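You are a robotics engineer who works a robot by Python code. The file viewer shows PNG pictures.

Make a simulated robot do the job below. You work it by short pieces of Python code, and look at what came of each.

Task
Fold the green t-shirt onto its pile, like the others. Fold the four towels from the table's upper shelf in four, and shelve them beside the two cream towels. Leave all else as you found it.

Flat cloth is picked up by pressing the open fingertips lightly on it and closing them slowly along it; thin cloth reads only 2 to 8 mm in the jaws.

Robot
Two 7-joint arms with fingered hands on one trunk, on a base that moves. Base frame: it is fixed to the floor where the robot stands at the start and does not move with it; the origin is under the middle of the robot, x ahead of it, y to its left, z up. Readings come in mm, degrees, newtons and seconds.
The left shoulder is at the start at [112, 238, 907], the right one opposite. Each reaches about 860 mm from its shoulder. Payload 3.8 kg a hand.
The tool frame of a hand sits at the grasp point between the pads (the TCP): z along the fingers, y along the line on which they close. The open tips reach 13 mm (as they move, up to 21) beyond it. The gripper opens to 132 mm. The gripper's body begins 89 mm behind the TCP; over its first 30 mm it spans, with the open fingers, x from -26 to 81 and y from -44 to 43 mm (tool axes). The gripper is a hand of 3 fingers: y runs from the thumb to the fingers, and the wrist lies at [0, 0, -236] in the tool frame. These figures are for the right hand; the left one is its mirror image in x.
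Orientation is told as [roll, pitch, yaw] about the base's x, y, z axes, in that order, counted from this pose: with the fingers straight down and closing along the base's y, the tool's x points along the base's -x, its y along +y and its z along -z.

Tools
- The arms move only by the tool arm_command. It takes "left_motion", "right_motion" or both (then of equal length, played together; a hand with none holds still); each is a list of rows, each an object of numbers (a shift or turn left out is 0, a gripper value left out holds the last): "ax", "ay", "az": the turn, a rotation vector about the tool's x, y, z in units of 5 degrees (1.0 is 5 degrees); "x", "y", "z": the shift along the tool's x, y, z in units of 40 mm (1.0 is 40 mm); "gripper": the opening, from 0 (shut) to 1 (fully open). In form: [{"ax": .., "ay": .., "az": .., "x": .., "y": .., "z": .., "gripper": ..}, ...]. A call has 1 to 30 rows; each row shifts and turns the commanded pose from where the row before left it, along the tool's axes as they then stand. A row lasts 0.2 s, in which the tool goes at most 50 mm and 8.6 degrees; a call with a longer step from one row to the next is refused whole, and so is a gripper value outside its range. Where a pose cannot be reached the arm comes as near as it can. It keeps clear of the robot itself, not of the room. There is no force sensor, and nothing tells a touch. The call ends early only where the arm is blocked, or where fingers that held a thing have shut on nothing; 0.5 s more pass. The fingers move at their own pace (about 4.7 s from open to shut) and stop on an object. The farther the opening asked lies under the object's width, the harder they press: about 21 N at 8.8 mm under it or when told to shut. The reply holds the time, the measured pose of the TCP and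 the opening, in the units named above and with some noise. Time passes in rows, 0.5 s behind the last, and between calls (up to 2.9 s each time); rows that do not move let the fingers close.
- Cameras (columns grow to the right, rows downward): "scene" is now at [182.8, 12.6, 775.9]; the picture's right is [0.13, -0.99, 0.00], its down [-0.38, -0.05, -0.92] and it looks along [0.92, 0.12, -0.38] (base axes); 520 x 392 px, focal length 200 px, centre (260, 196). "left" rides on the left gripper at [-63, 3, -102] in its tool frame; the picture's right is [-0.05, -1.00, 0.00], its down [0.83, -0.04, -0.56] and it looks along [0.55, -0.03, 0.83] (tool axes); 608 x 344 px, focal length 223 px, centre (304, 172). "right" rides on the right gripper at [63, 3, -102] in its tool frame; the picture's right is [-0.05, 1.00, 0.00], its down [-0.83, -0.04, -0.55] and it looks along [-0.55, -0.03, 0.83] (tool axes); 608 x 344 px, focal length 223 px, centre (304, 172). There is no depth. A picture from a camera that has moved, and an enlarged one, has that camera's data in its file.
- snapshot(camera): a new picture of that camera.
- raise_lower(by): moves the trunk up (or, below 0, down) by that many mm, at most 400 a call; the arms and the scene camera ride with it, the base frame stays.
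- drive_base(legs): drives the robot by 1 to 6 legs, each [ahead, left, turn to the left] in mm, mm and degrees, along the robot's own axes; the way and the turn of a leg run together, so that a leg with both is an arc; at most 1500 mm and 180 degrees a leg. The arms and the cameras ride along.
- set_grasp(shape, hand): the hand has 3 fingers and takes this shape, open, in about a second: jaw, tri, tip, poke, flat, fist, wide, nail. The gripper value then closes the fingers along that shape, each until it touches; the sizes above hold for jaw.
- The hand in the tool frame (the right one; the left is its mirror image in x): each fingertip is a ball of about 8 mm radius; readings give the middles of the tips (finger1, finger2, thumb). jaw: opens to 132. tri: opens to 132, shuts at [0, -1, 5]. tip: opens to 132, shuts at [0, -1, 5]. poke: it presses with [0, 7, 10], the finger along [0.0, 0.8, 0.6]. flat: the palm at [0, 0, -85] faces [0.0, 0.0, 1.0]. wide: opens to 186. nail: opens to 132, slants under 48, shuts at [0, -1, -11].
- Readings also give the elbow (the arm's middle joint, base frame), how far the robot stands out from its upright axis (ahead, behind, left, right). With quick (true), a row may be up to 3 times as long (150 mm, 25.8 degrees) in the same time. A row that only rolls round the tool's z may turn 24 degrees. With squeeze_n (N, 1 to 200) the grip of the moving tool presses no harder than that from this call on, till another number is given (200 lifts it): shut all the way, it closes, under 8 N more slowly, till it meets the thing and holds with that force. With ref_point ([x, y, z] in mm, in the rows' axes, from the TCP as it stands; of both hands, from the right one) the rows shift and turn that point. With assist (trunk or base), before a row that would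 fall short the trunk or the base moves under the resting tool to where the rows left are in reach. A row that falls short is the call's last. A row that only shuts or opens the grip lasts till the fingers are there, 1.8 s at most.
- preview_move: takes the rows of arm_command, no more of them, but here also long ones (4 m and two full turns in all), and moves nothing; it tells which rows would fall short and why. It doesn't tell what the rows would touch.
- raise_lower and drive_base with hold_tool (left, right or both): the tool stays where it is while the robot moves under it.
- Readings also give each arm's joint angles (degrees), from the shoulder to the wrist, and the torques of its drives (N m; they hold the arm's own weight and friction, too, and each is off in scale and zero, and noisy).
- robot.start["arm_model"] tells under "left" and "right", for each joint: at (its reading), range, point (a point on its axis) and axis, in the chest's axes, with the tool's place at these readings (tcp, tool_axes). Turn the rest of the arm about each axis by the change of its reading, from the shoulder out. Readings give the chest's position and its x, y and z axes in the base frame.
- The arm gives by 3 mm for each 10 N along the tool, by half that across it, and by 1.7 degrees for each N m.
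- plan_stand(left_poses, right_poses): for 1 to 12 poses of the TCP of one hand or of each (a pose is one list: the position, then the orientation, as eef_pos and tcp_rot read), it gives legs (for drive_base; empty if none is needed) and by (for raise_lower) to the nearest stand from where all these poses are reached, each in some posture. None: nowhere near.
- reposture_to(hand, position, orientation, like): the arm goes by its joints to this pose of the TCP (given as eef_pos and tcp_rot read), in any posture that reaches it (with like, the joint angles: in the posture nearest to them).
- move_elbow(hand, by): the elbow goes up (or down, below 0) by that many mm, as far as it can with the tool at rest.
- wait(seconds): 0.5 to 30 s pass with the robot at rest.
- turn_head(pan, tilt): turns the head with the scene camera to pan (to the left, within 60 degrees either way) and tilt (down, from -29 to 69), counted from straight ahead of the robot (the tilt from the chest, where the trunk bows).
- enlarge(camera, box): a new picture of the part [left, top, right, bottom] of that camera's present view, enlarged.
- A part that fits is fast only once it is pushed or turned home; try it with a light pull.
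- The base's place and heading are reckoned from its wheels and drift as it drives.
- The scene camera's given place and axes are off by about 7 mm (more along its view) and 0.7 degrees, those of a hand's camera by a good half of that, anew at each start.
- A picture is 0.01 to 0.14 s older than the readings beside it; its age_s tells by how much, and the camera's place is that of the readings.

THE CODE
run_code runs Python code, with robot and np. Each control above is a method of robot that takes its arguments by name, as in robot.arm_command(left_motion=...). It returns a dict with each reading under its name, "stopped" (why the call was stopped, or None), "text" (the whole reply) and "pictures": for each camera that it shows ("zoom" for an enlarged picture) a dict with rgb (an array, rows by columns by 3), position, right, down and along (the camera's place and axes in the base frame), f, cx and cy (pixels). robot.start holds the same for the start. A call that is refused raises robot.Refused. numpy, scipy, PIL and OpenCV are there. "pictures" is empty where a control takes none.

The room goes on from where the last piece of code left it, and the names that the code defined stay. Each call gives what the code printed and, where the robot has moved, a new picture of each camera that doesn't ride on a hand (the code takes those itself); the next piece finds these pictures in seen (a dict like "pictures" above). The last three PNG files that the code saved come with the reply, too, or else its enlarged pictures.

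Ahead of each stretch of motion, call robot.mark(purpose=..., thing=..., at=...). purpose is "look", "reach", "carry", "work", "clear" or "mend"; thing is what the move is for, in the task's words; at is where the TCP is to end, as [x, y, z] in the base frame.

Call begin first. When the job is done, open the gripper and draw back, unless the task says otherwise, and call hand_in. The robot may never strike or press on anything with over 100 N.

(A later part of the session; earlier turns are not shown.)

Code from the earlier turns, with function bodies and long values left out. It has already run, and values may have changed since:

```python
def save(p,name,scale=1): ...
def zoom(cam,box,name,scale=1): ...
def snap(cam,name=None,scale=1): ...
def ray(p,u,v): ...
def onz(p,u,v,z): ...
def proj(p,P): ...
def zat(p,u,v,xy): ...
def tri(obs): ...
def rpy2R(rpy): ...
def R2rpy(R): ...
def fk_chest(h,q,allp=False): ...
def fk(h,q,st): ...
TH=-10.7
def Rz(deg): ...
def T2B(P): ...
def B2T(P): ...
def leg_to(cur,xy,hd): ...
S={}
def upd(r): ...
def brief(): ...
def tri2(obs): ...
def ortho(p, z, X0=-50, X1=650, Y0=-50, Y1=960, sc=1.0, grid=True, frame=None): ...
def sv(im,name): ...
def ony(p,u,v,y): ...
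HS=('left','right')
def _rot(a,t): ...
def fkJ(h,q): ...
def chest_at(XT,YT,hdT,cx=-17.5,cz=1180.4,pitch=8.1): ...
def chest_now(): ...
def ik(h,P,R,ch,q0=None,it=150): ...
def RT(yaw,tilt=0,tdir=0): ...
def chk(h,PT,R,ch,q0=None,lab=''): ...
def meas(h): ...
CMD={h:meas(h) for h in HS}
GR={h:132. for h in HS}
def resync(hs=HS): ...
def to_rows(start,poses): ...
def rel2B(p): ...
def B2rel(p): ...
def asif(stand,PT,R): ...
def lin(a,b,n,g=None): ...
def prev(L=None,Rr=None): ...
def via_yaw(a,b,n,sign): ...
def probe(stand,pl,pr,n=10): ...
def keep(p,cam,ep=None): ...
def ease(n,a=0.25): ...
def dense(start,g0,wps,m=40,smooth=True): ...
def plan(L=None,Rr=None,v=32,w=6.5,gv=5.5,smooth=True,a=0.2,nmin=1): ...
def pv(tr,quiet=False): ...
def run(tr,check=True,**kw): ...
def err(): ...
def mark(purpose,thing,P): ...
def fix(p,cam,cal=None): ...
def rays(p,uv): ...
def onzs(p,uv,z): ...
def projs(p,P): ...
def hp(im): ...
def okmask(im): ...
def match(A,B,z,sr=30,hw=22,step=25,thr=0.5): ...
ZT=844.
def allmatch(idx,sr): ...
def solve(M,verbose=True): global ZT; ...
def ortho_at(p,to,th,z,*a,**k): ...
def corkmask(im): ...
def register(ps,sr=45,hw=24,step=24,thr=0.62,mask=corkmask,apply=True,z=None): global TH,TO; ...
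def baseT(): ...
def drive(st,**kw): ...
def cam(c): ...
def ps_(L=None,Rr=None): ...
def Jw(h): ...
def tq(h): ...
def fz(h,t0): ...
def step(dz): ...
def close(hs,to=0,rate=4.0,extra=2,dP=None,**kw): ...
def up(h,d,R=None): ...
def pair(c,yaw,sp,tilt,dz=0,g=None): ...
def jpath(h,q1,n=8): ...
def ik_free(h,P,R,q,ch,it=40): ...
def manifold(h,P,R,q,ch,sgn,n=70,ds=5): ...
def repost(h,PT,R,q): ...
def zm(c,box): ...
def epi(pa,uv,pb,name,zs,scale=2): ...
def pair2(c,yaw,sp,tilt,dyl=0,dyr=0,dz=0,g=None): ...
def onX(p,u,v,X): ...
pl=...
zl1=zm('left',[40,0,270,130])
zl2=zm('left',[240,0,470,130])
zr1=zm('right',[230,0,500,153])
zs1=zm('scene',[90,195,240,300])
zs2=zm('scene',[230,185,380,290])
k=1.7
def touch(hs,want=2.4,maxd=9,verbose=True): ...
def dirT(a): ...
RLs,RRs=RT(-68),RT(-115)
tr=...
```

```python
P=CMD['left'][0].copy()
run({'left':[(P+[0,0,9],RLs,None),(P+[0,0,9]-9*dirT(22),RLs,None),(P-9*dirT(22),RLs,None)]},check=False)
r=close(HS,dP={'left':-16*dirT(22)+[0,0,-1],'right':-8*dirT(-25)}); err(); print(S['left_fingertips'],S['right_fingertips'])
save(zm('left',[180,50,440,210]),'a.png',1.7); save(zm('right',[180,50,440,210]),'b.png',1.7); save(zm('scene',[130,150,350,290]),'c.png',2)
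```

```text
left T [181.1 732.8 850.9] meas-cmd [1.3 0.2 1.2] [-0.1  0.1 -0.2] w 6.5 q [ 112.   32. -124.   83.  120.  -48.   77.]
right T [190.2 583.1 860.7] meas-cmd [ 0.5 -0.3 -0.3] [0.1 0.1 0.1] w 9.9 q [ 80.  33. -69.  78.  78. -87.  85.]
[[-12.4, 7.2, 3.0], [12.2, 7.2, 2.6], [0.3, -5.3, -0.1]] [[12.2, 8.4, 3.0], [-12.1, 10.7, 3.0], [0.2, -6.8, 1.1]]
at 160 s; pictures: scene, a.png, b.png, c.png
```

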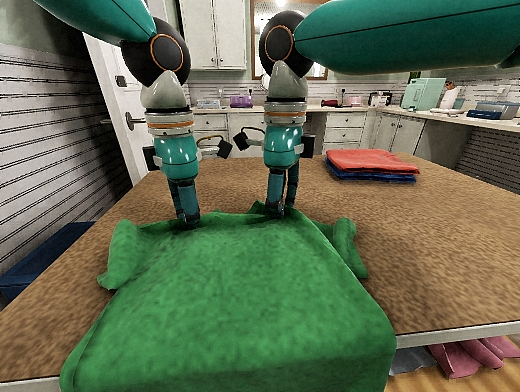

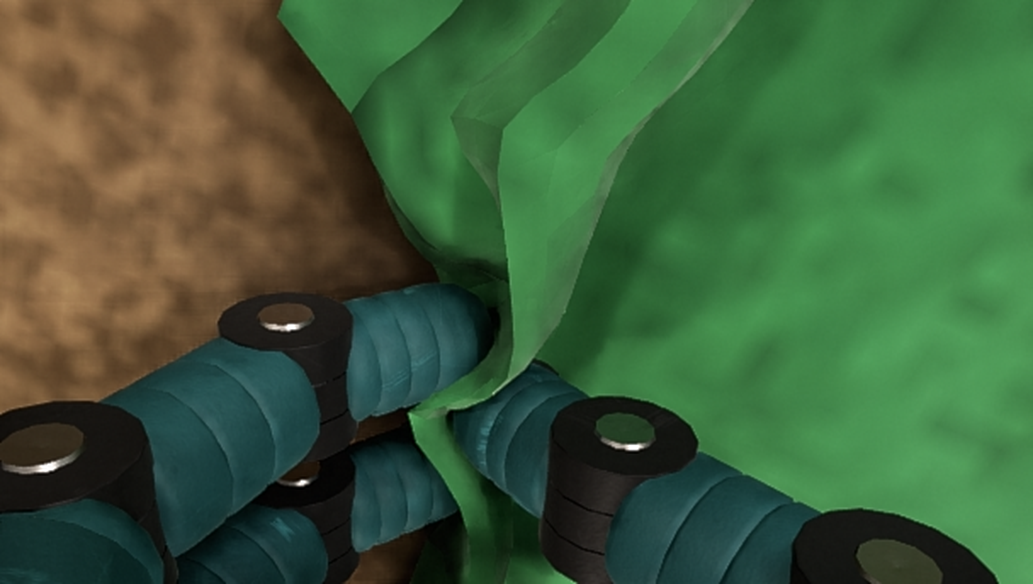

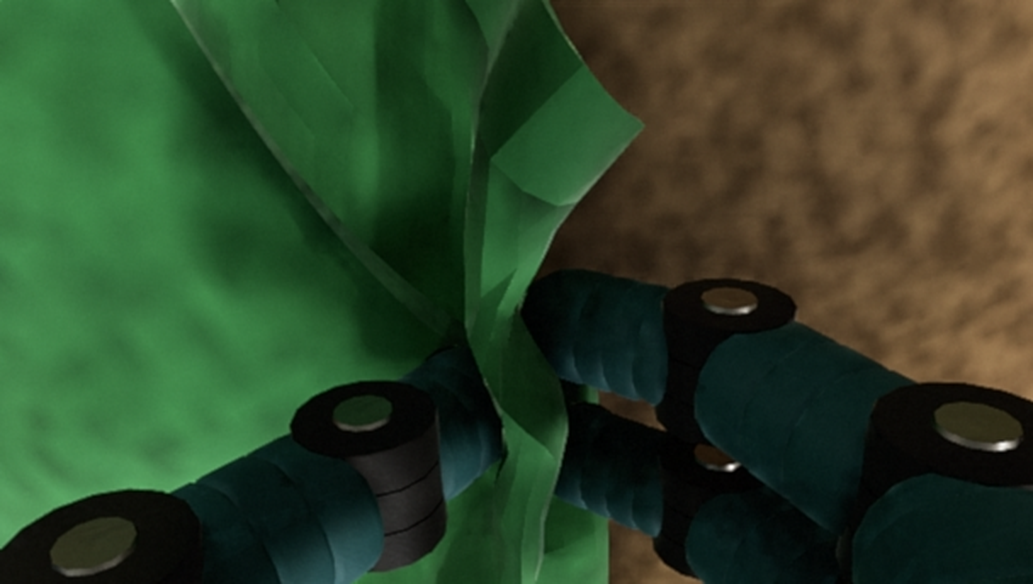

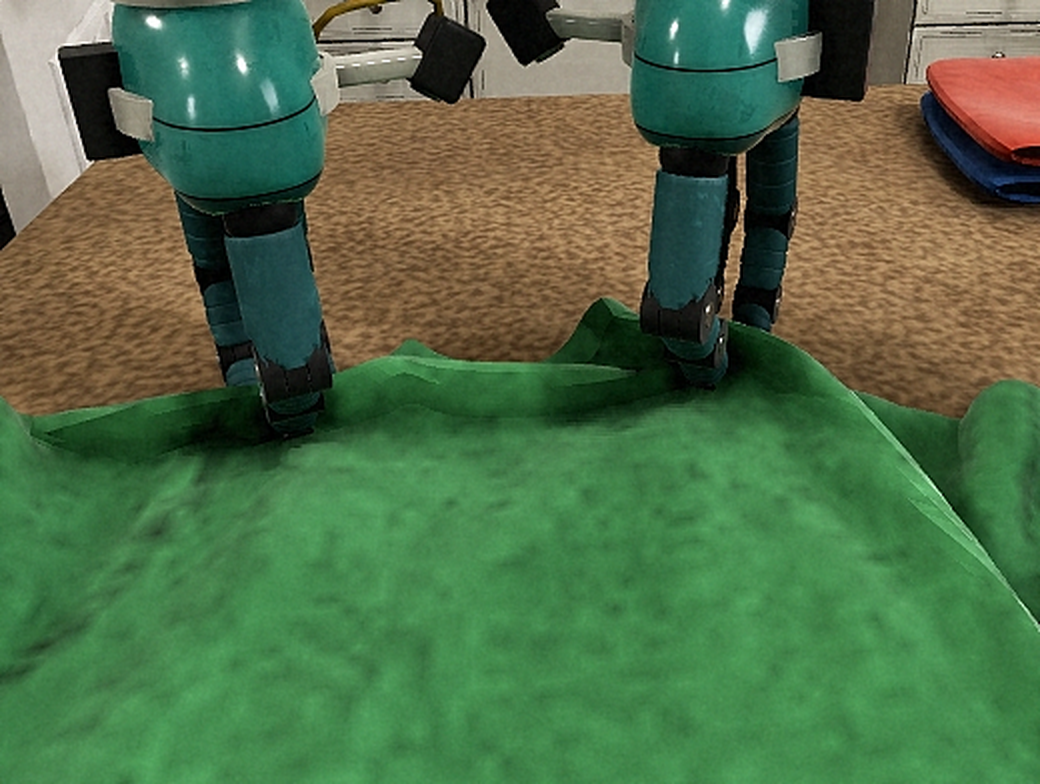

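```python
mark('mend','green t-shirt',T2B([290,560,930]))
tr=plan([(T2B([215,742,915]),RT(-78),None),(T2B([285,748,925]),RT(-85),None)],[(T2B([225,572,920]),RT(-105),None),(T2B([300,566,930]),RT(-95),None)],v=16,w=5)
if pv(tr):
    r=run(tr); err()
    snap('left','a.png',1.7); snap('right','b.png',1.7); save(zm('scene',[80,110,420,366]),'c.png',2)
```

```text
preview 11 rows ok
left T [284.7 746.2 924.4] meas-cmd [-0.3 -1.8 -0.6] [ 0.   0.1 -0. ] w 4.4 q [ 107.   28. -113.   49.  125.  -71.   39.]
right T [300.5 566.9 929.9] meas-cmd [ 0.5  0.9 -0.1] [-0.   0.2  0.3] w 8.8 q [ 93.  20. -67.  35.  83. -90.  38.]
at 164 s; pictures: scene, a.png, b.png, c.png
```

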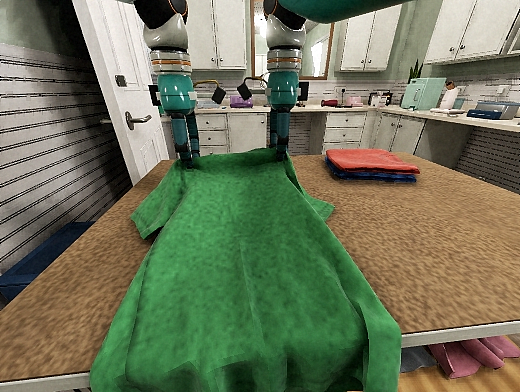

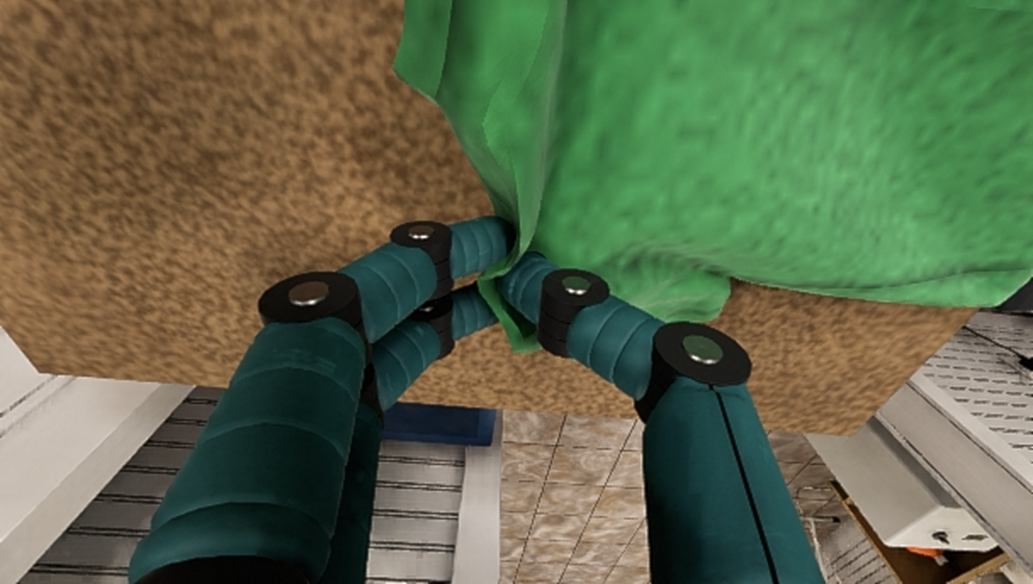

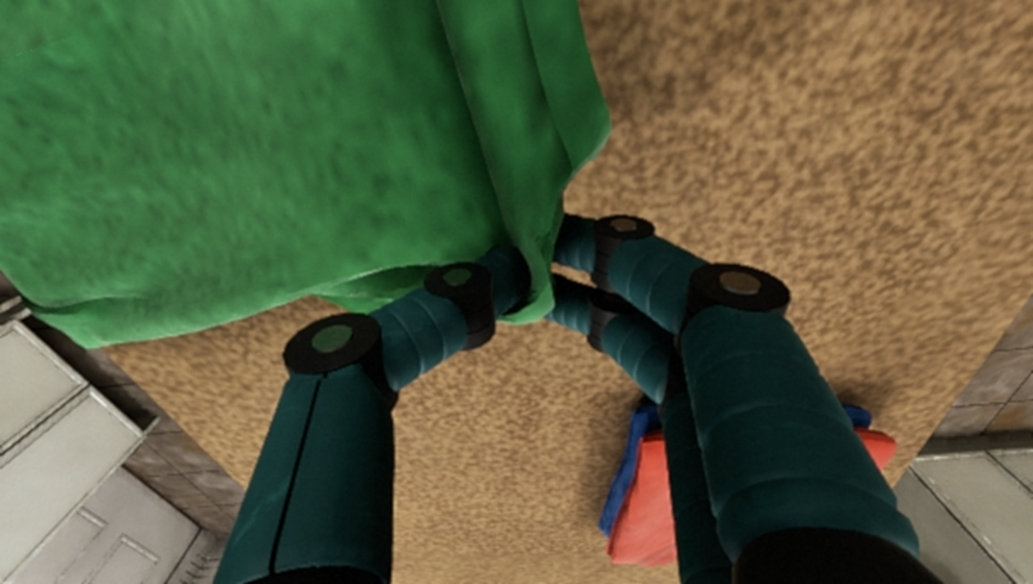

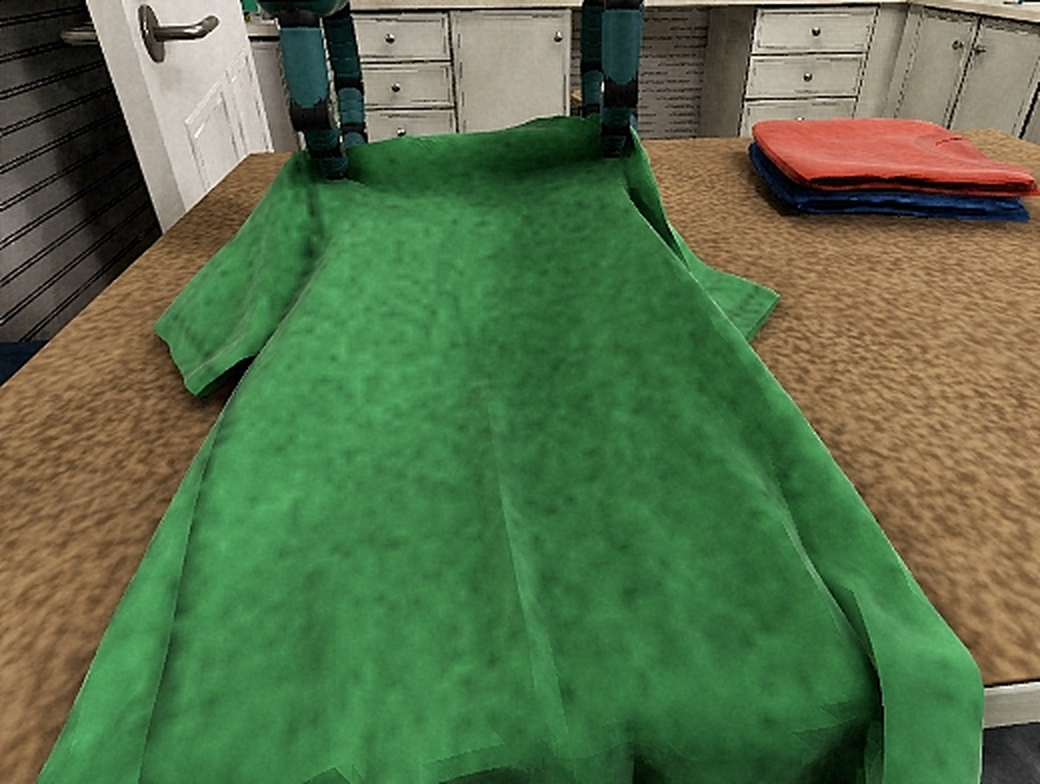

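```python
mark('mend','green t-shirt',T2B([362,566,868]))
r=upd(robot.raise_lower(by=-58)); r=upd(robot.turn_head(pan=0,tilt=38)); resync()
tr=plan([(T2B([362,746,868]),RT(-88,8,0),None)],[(T2B([362,568,870]),RT(-92,8,0),None)],v=14,w=5)
if pv(tr):
    r=run(tr); err()
    ps=cam('scene'); save(ps,'a.png',2); sv(ortho(ps,ZT+3,-80,460,350,950,1.5),'b.png'); snap('right','c.png',1.7)
```

```text
preview 7 rows ok
left T [361.3 746.3 867.7] meas-cmd [-0.7  0.3 -0.3] [ 0.1  0.3 -0. ] w 3.7 q [101.  31. -63.  48.  74. -86.  40.]
right T [361.9 567.9 871.1] meas-cmd [-0.1 -0.1  1.1] [-0.3 -0.2 -0.2] w 8.8 q [ 95.  21. -38.  46.  50. -95.  36.]
at 169 s; pictures: scene, a.png, b.png, c.png
```

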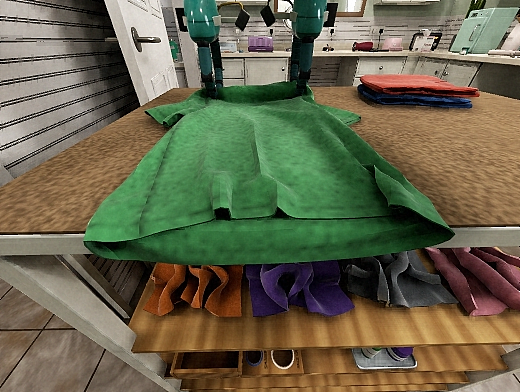

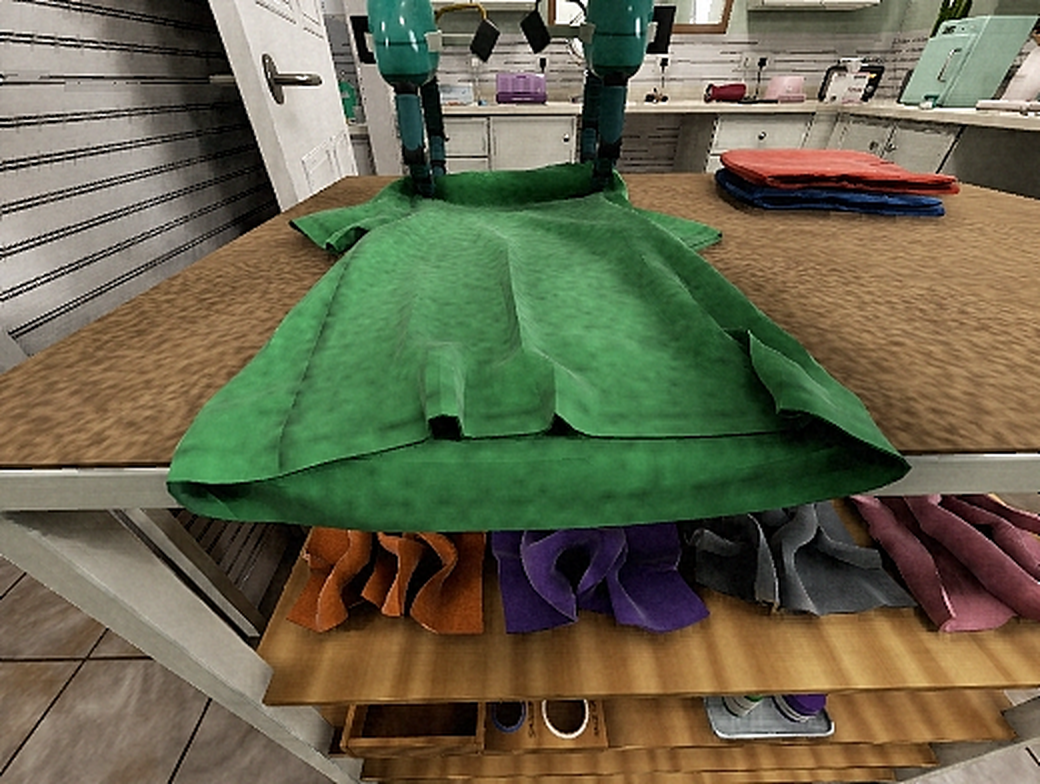

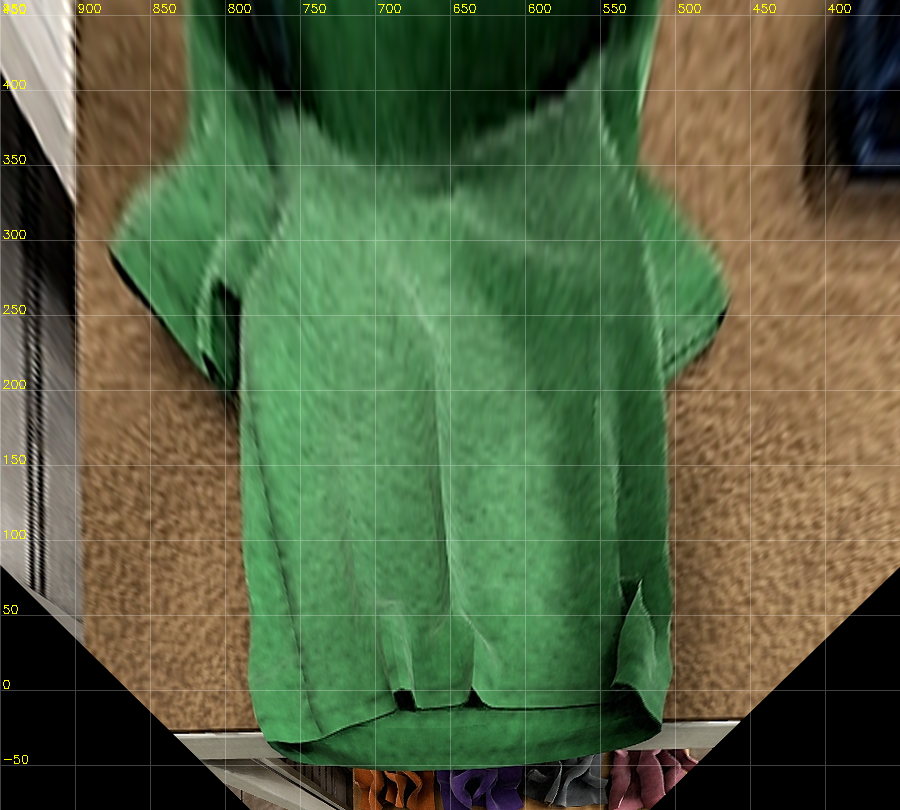

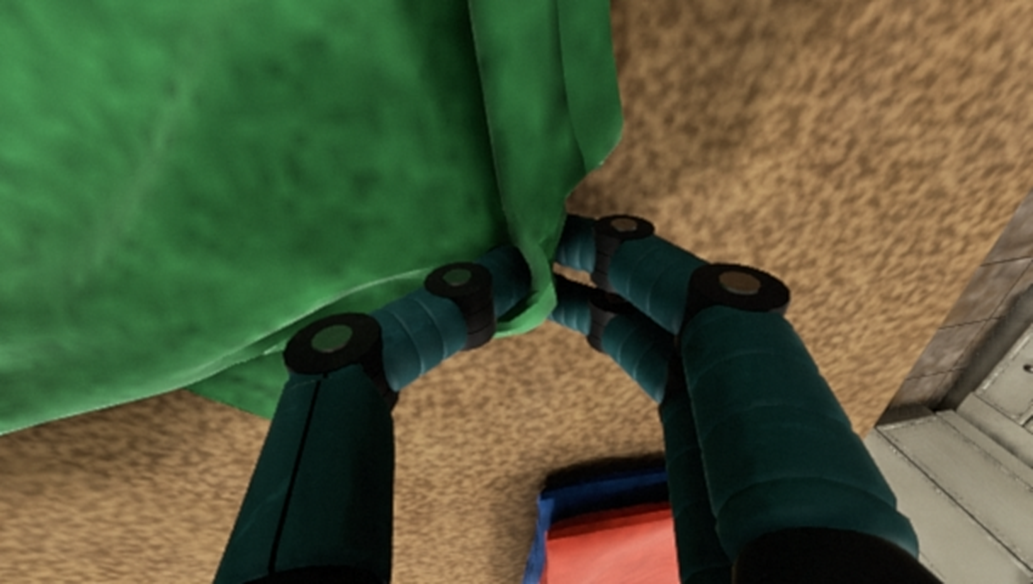

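```python
mark('clear','green t-shirt',T2B([300,540,1000]))
r=close(HS,to=36,rate=5.5,extra=0,dP={'left':14*dirT(0),'right':14*dirT(0)})
WL=[(T2B([412,748,876]),RT(-88,20,0),40),(T2B([400,760,940]),RT(-110,18,0),40),(T2B([290,790,1010]),RT(-180,0,0),40)]
WR=[(T2B([412,566,878]),RT(-92,20,0),40),(T2B([400,550,940]),RT(-70,18,0),40),(T2B([290,520,1010]),RT(0,0,0),40)]
tr=plan(WL,WR,v=25,w=8)
if pv(tr):
    r=run(tr); err()
    pl,pr_,ps=cam('left'),cam('right'),cam('scene')
    save(ps,'a.png',2); sv(ortho(pl,ZT+3,180,480,400,950,1.8),'b.png'); sv(ortho(pr_,ZT+3,180,480,400,950,1.8),'c.png')
```

```text
preview 16 rows ok
left T [ 290.2  790.8 1010.3] meas-cmd [0.2 0.8 0.3] [ 0.2 -0.2 -0. ] w 39.1 q [ 110.   46.  -62.   66.   90. -104.  -45.]
right T [ 289.3  518.7 1009.3] meas-cmd [-0.7 -1.3 -0.7] [ 0.  -0.4 -0.3] w 39.8 q [ 106.   41.  -52.   65.   82. -109.  -44.]
at 174 s; pictures: scene, a.png, b.png, c.png
```

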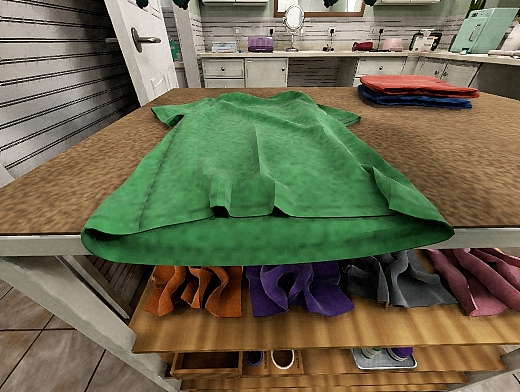

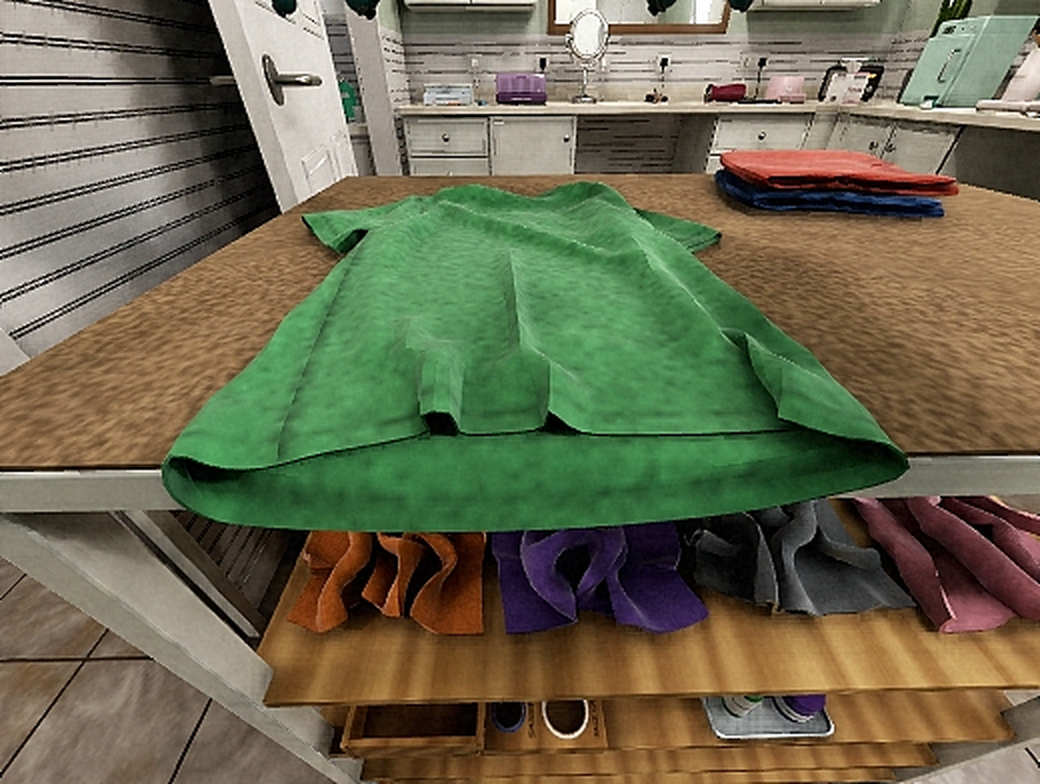

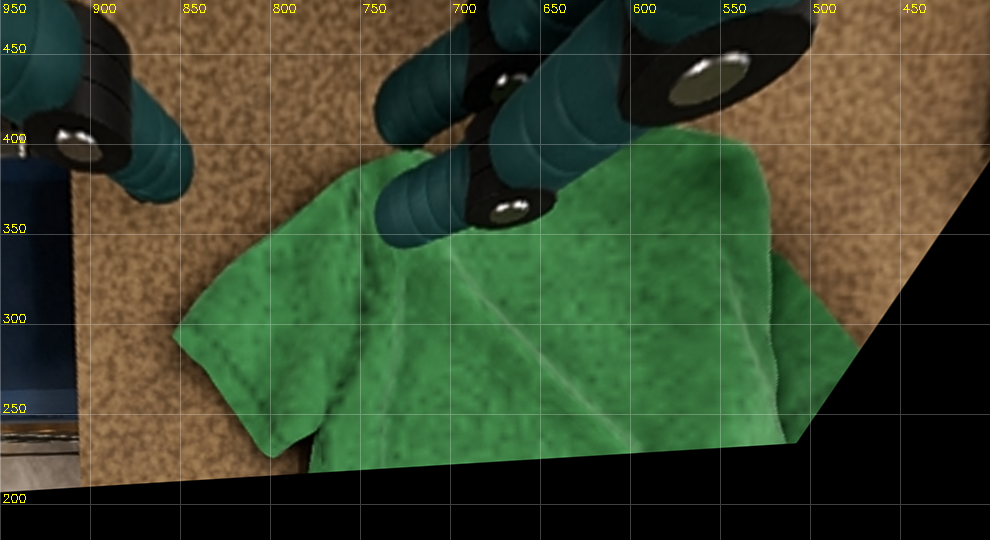

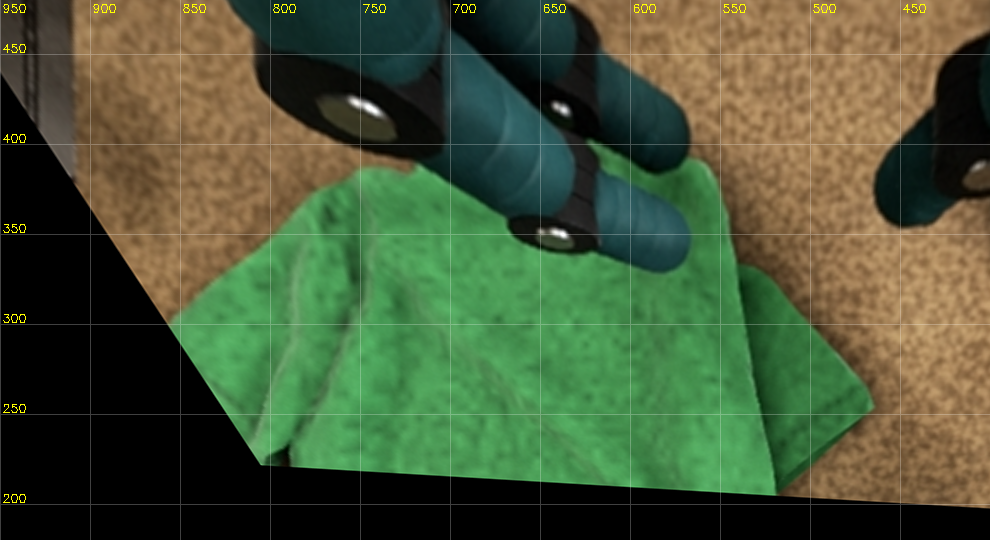

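```python
mark('reach','green t-shirt',T2B([15,750,930]))
WL=[(T2B([300,825,980]),RT(-110),44),(T2B([305,835,915]),RT(-35),44)]
WR=[(T2B([150,640,1010]),RT(0),70),(T2B([30,735,960]),RT(0),84)]
tr=plan(WL,WR,v=32,w=8)
if pv(tr):
    r=run(tr); err()
    pl,pr_,ps=cam('left'),cam('right'),cam('scene')
    sv(ortho(pl,ZT+3,200,400,740,920,4),'a.png'); save(zm('right',[150,170,450,340]),'b.png',1.7); sv(ortho(pr_,ZT+6,-60,460,450,900,1.8),'c.png')
```

```text
preview 21 rows ok
left T [305.2 835.9 915.2] meas-cmd [0.2 0.9 0.2] [-0.  -0.1 -0.1] w 42.2 q [100.  48. -63.  67.  86. -96.  94.]
right T [ 30.9 735.  957.5] meas-cmd [ 0.9 -0.  -2.5] [-0.1 -0.2 -0.3] w 82.3 q [116.  25. -69. 104.  97. -94.  15.]
at 179 s; pictures: scene, a.png, b.png, c.png
```

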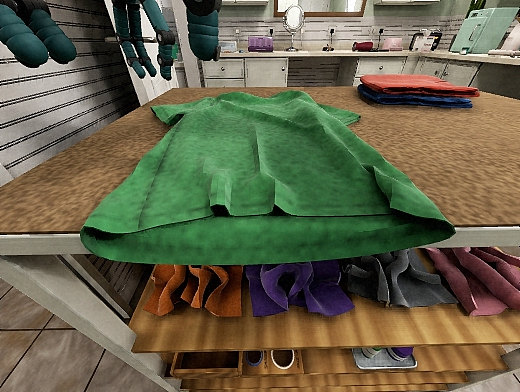

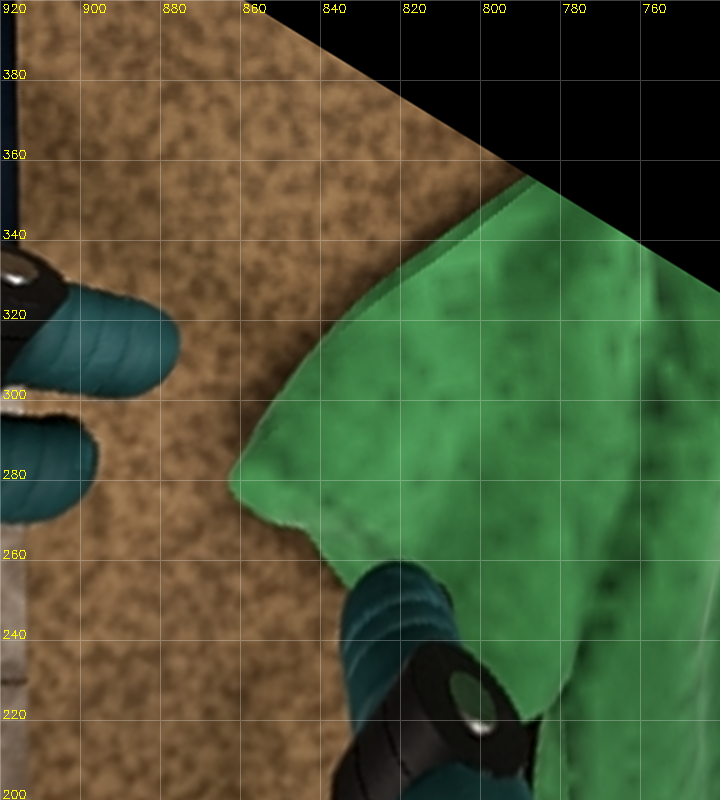

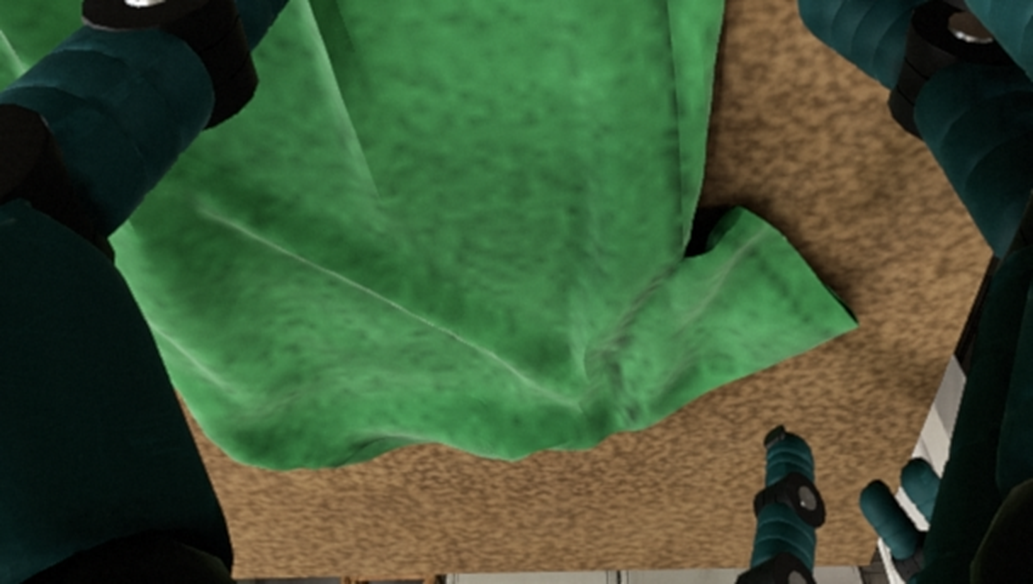

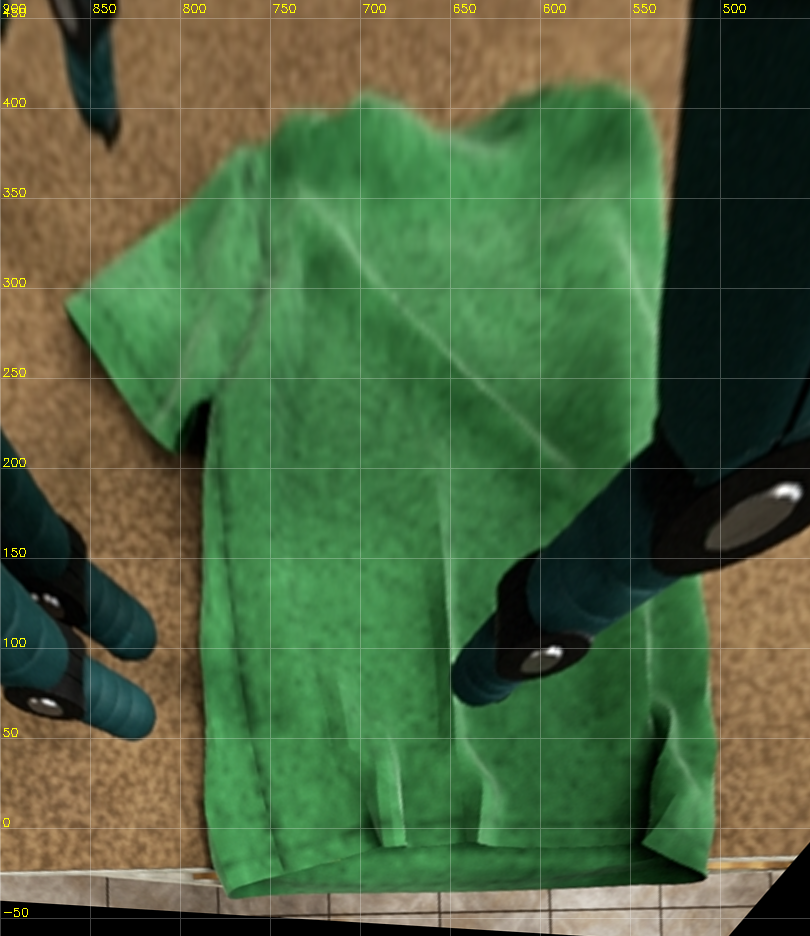

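```python
mark('reach','green t-shirt',T2B([15,751,853]))
WL=[(T2B([303.5,849,880]),RT(-35),40),(T2B([303.5,849,854]),RT(-35),40)]
WR=[(T2B([15,751,895]),RT(-3),84),(T2B([15,751,856]),RT(-3),84)]
tr=plan(WL,WR,v=22)
if pv(tr):
    r=run(tr); err(); touch(HS); err()
    save(zm('left',[180,50,440,210]),'a.png',1.7); snap('right','b.png',1.7); snap('scene','c.png',2)
```

```text
preview 6 rows ok
left T [304.3 850.3 855. ] meas-cmd [0.8 1.3 1. ] [-0.1 -0.2 -0.3] w 40.1 q [ 94.  48. -63.  67.  83. -90.  93.]
right T [ 16.1 751.2 853.1] meas-cmd [ 1.1  0.2 -2.9] [-0.1 -0.3 -0.1] w 82.3 q [108.  19. -78. 104.  85. -87.  20.]
touch {'left': (np.float64(851.6), 853.9), 'right': (np.float64(849.8), 852.1)}
left T [303.8 849.3 853.9] meas-cmd [0.3 0.3 2.3] [-0.2 -0.1 -0.2] w 40.5 q [ 94.  48. -63.  67.  83. -90.  93.]
right T [ 16.2 751.4 852.1] meas-cmd [1.2 0.4 2.3] [ 0.3 -0.5 -0.1] w 82.3 q [107.  19. -78. 104.  85. -87.  20.]
at 182 s; pictures: scene, a.png, b.png, c.png
```

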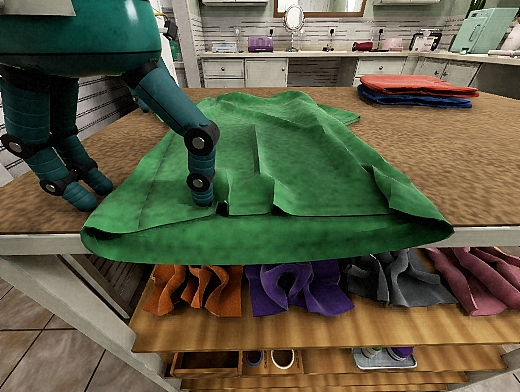

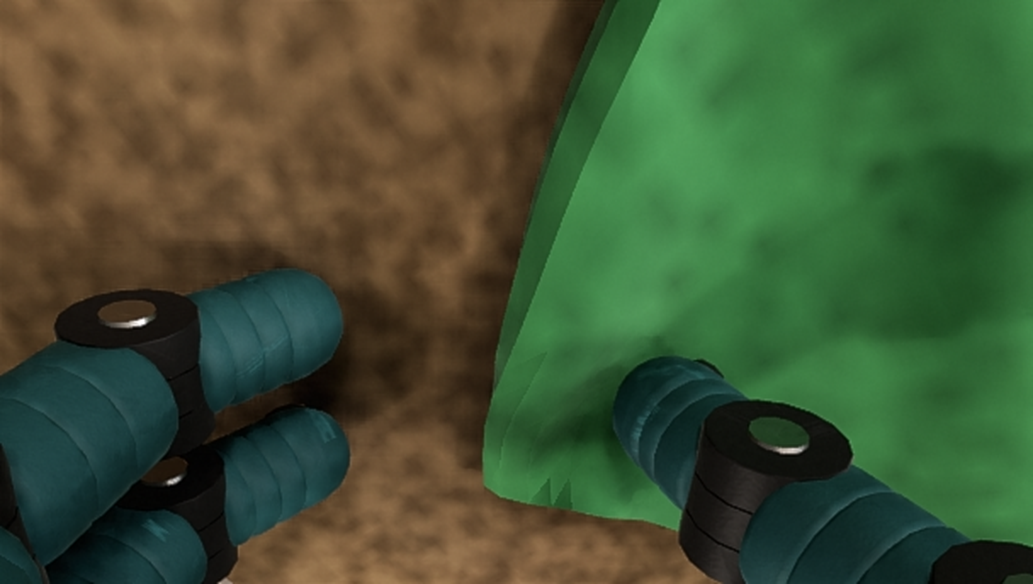

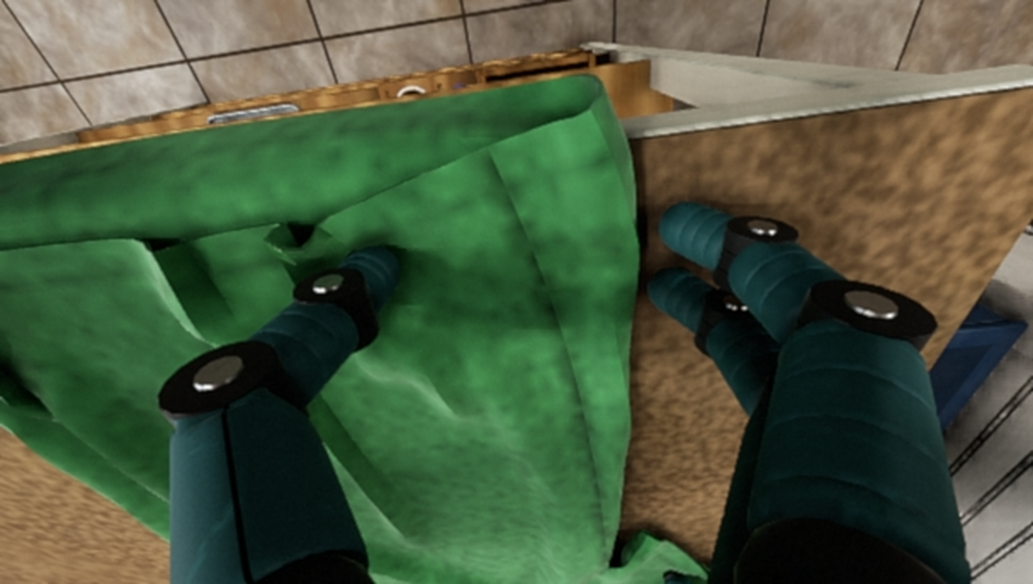

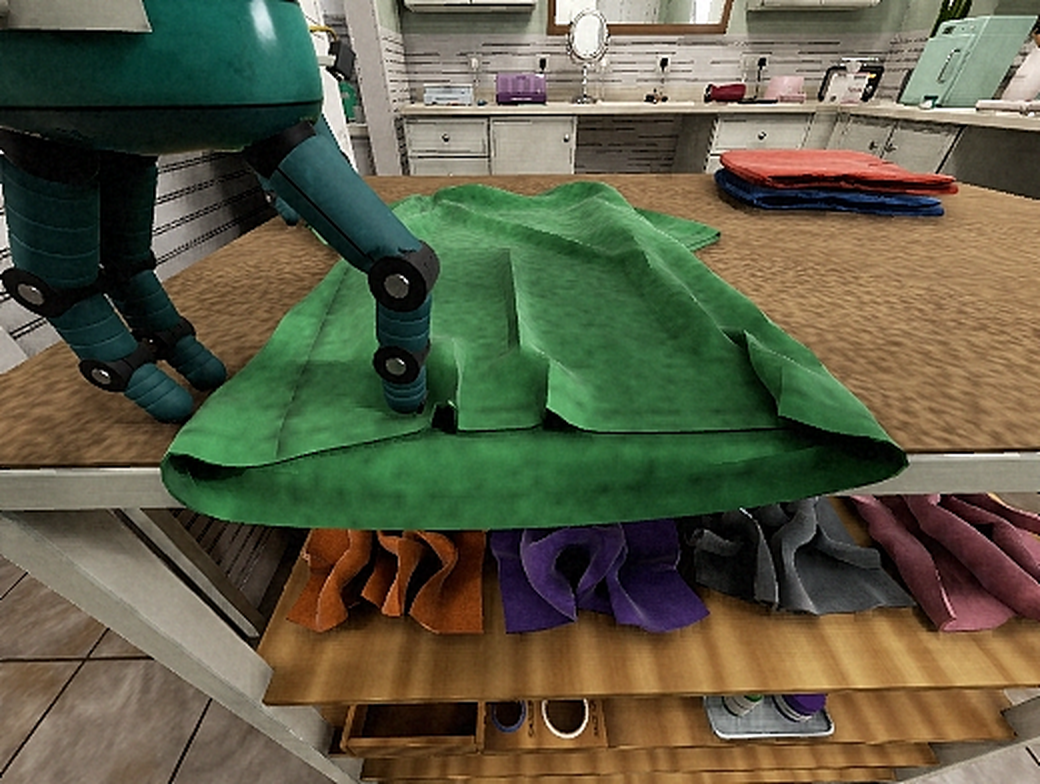

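```python
def close2(dP,rate=4.5,extra=2,to=0):
    ns={h:int(np.ceil(abs(GR[h]-to)/rate)) for h in dP}; N=max(ns.values())
    tr={}
    for h in dP:
        n=ns[h]; fr=[min(1,max(0,(i+1-(N-n))/n)) for i in range(N+extra)]
        tr[h]=[(CMD[h][0]+np.array(dP[h])*f,CMD[h][1],GR[h]+(to-GR[h])*f) for f in fr]
    return run(tr,check=False)
r=close2({'left':-17*dirT(55)+[0,0,-1],'right':-4*dirT(87)+[0,0,-1]}); err()
save(zm('left',[180,50,440,210]),'a.png',1.7); snap('right','b.png',1.7); snap('scene','c.png',2)
```

```text
left T [294.2 836.2 851.9] meas-cmd [0.4 1.1 1.3] [-0.1 -0.2 -0.2] w 8.5 q [ 93.  48. -63.  70.  82. -91.  96.]
right T [ 16.1 749.6 849.8] meas-cmd [1.3 2.6 1. ] [ 0.3 -0.6 -0.1] w 13.9 q [107.  20. -78. 105.  84. -87.  21.]
at 188 s; pictures: scene, a.png, b.png, c.png
```

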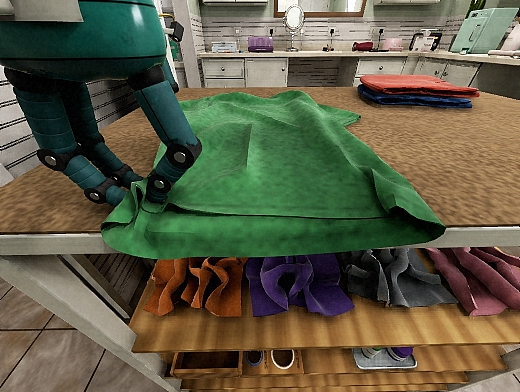

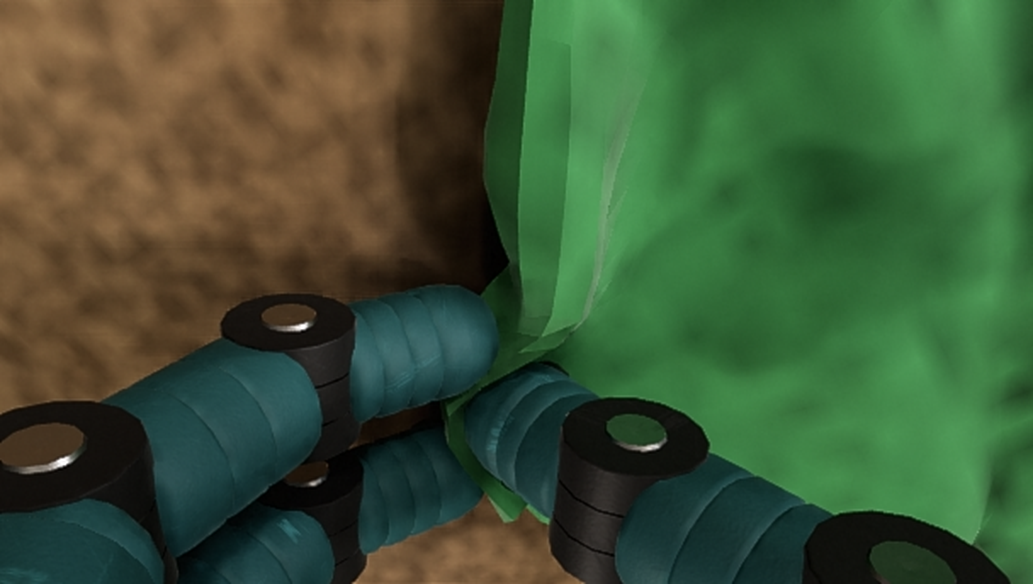

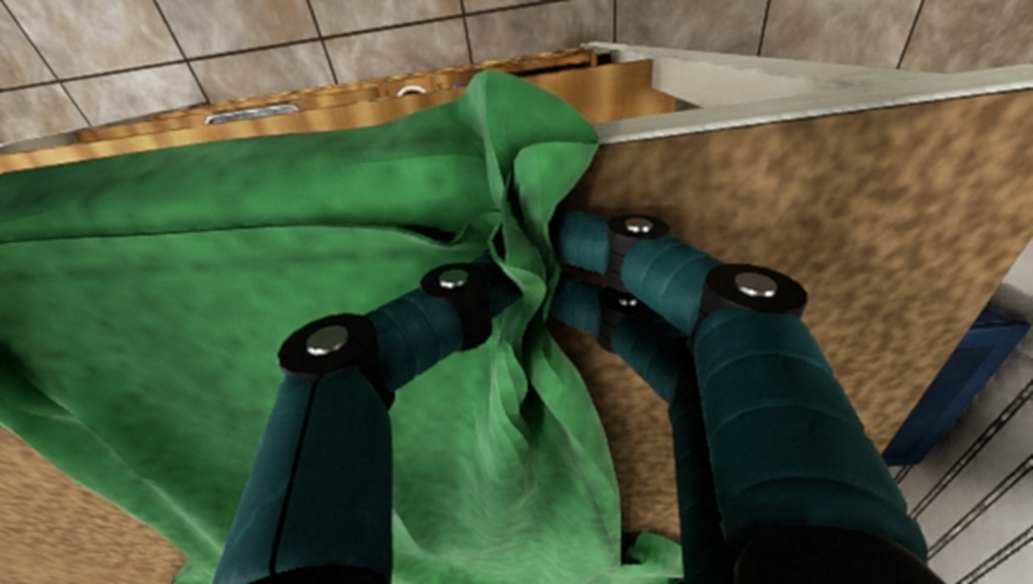

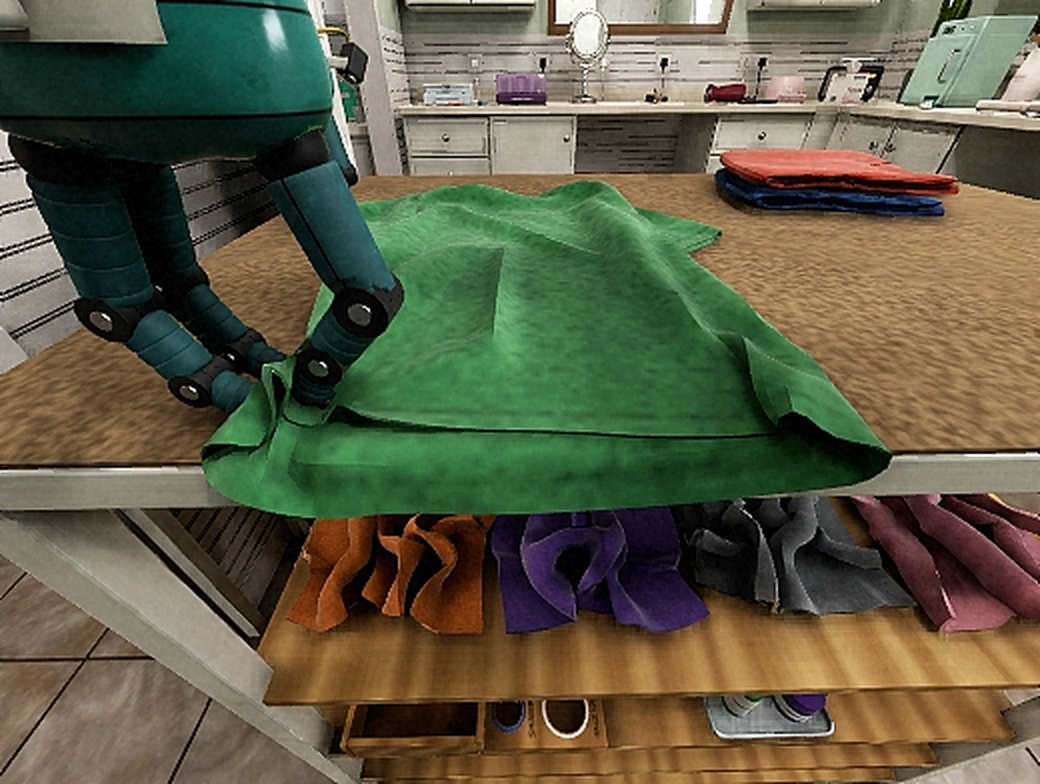

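```python
mark('mend','green t-shirt',T2B([15,790,890]))
GR['right']=12.
r=close(['right'],to=60,rate=5.5,extra=1,dP={'right':24*dirT(87)+[0,0,1.5]})
snap('right','a.png',1.7)
tr=plan(None,[(T2B([18,785,895]),RT(-3),42)],v=16); r=run(tr); err()
pr_=cam('right'); snap('scene','b.png',2); sv(ortho(pr_,ZT+6,-60,200,640,900,3.5),'c.png')
```

```text
left T [294.4 835.8 852.1] meas-cmd [0.7 0.8 1.5] [-0.1 -0.2 -0.2] w 5.8 q [ 93.  48. -63.  70.  82. -90.  96.]
right T [ 18.7 785.6 892.3] meas-cmd [ 0.7  0.6 -2.7] [-0.2 -0.4 -0.2] w 42.2 q [112.  15. -74.  97.  89. -90.  19.]
at 193 s; pictures: scene, a.png, b.png, c.png
```

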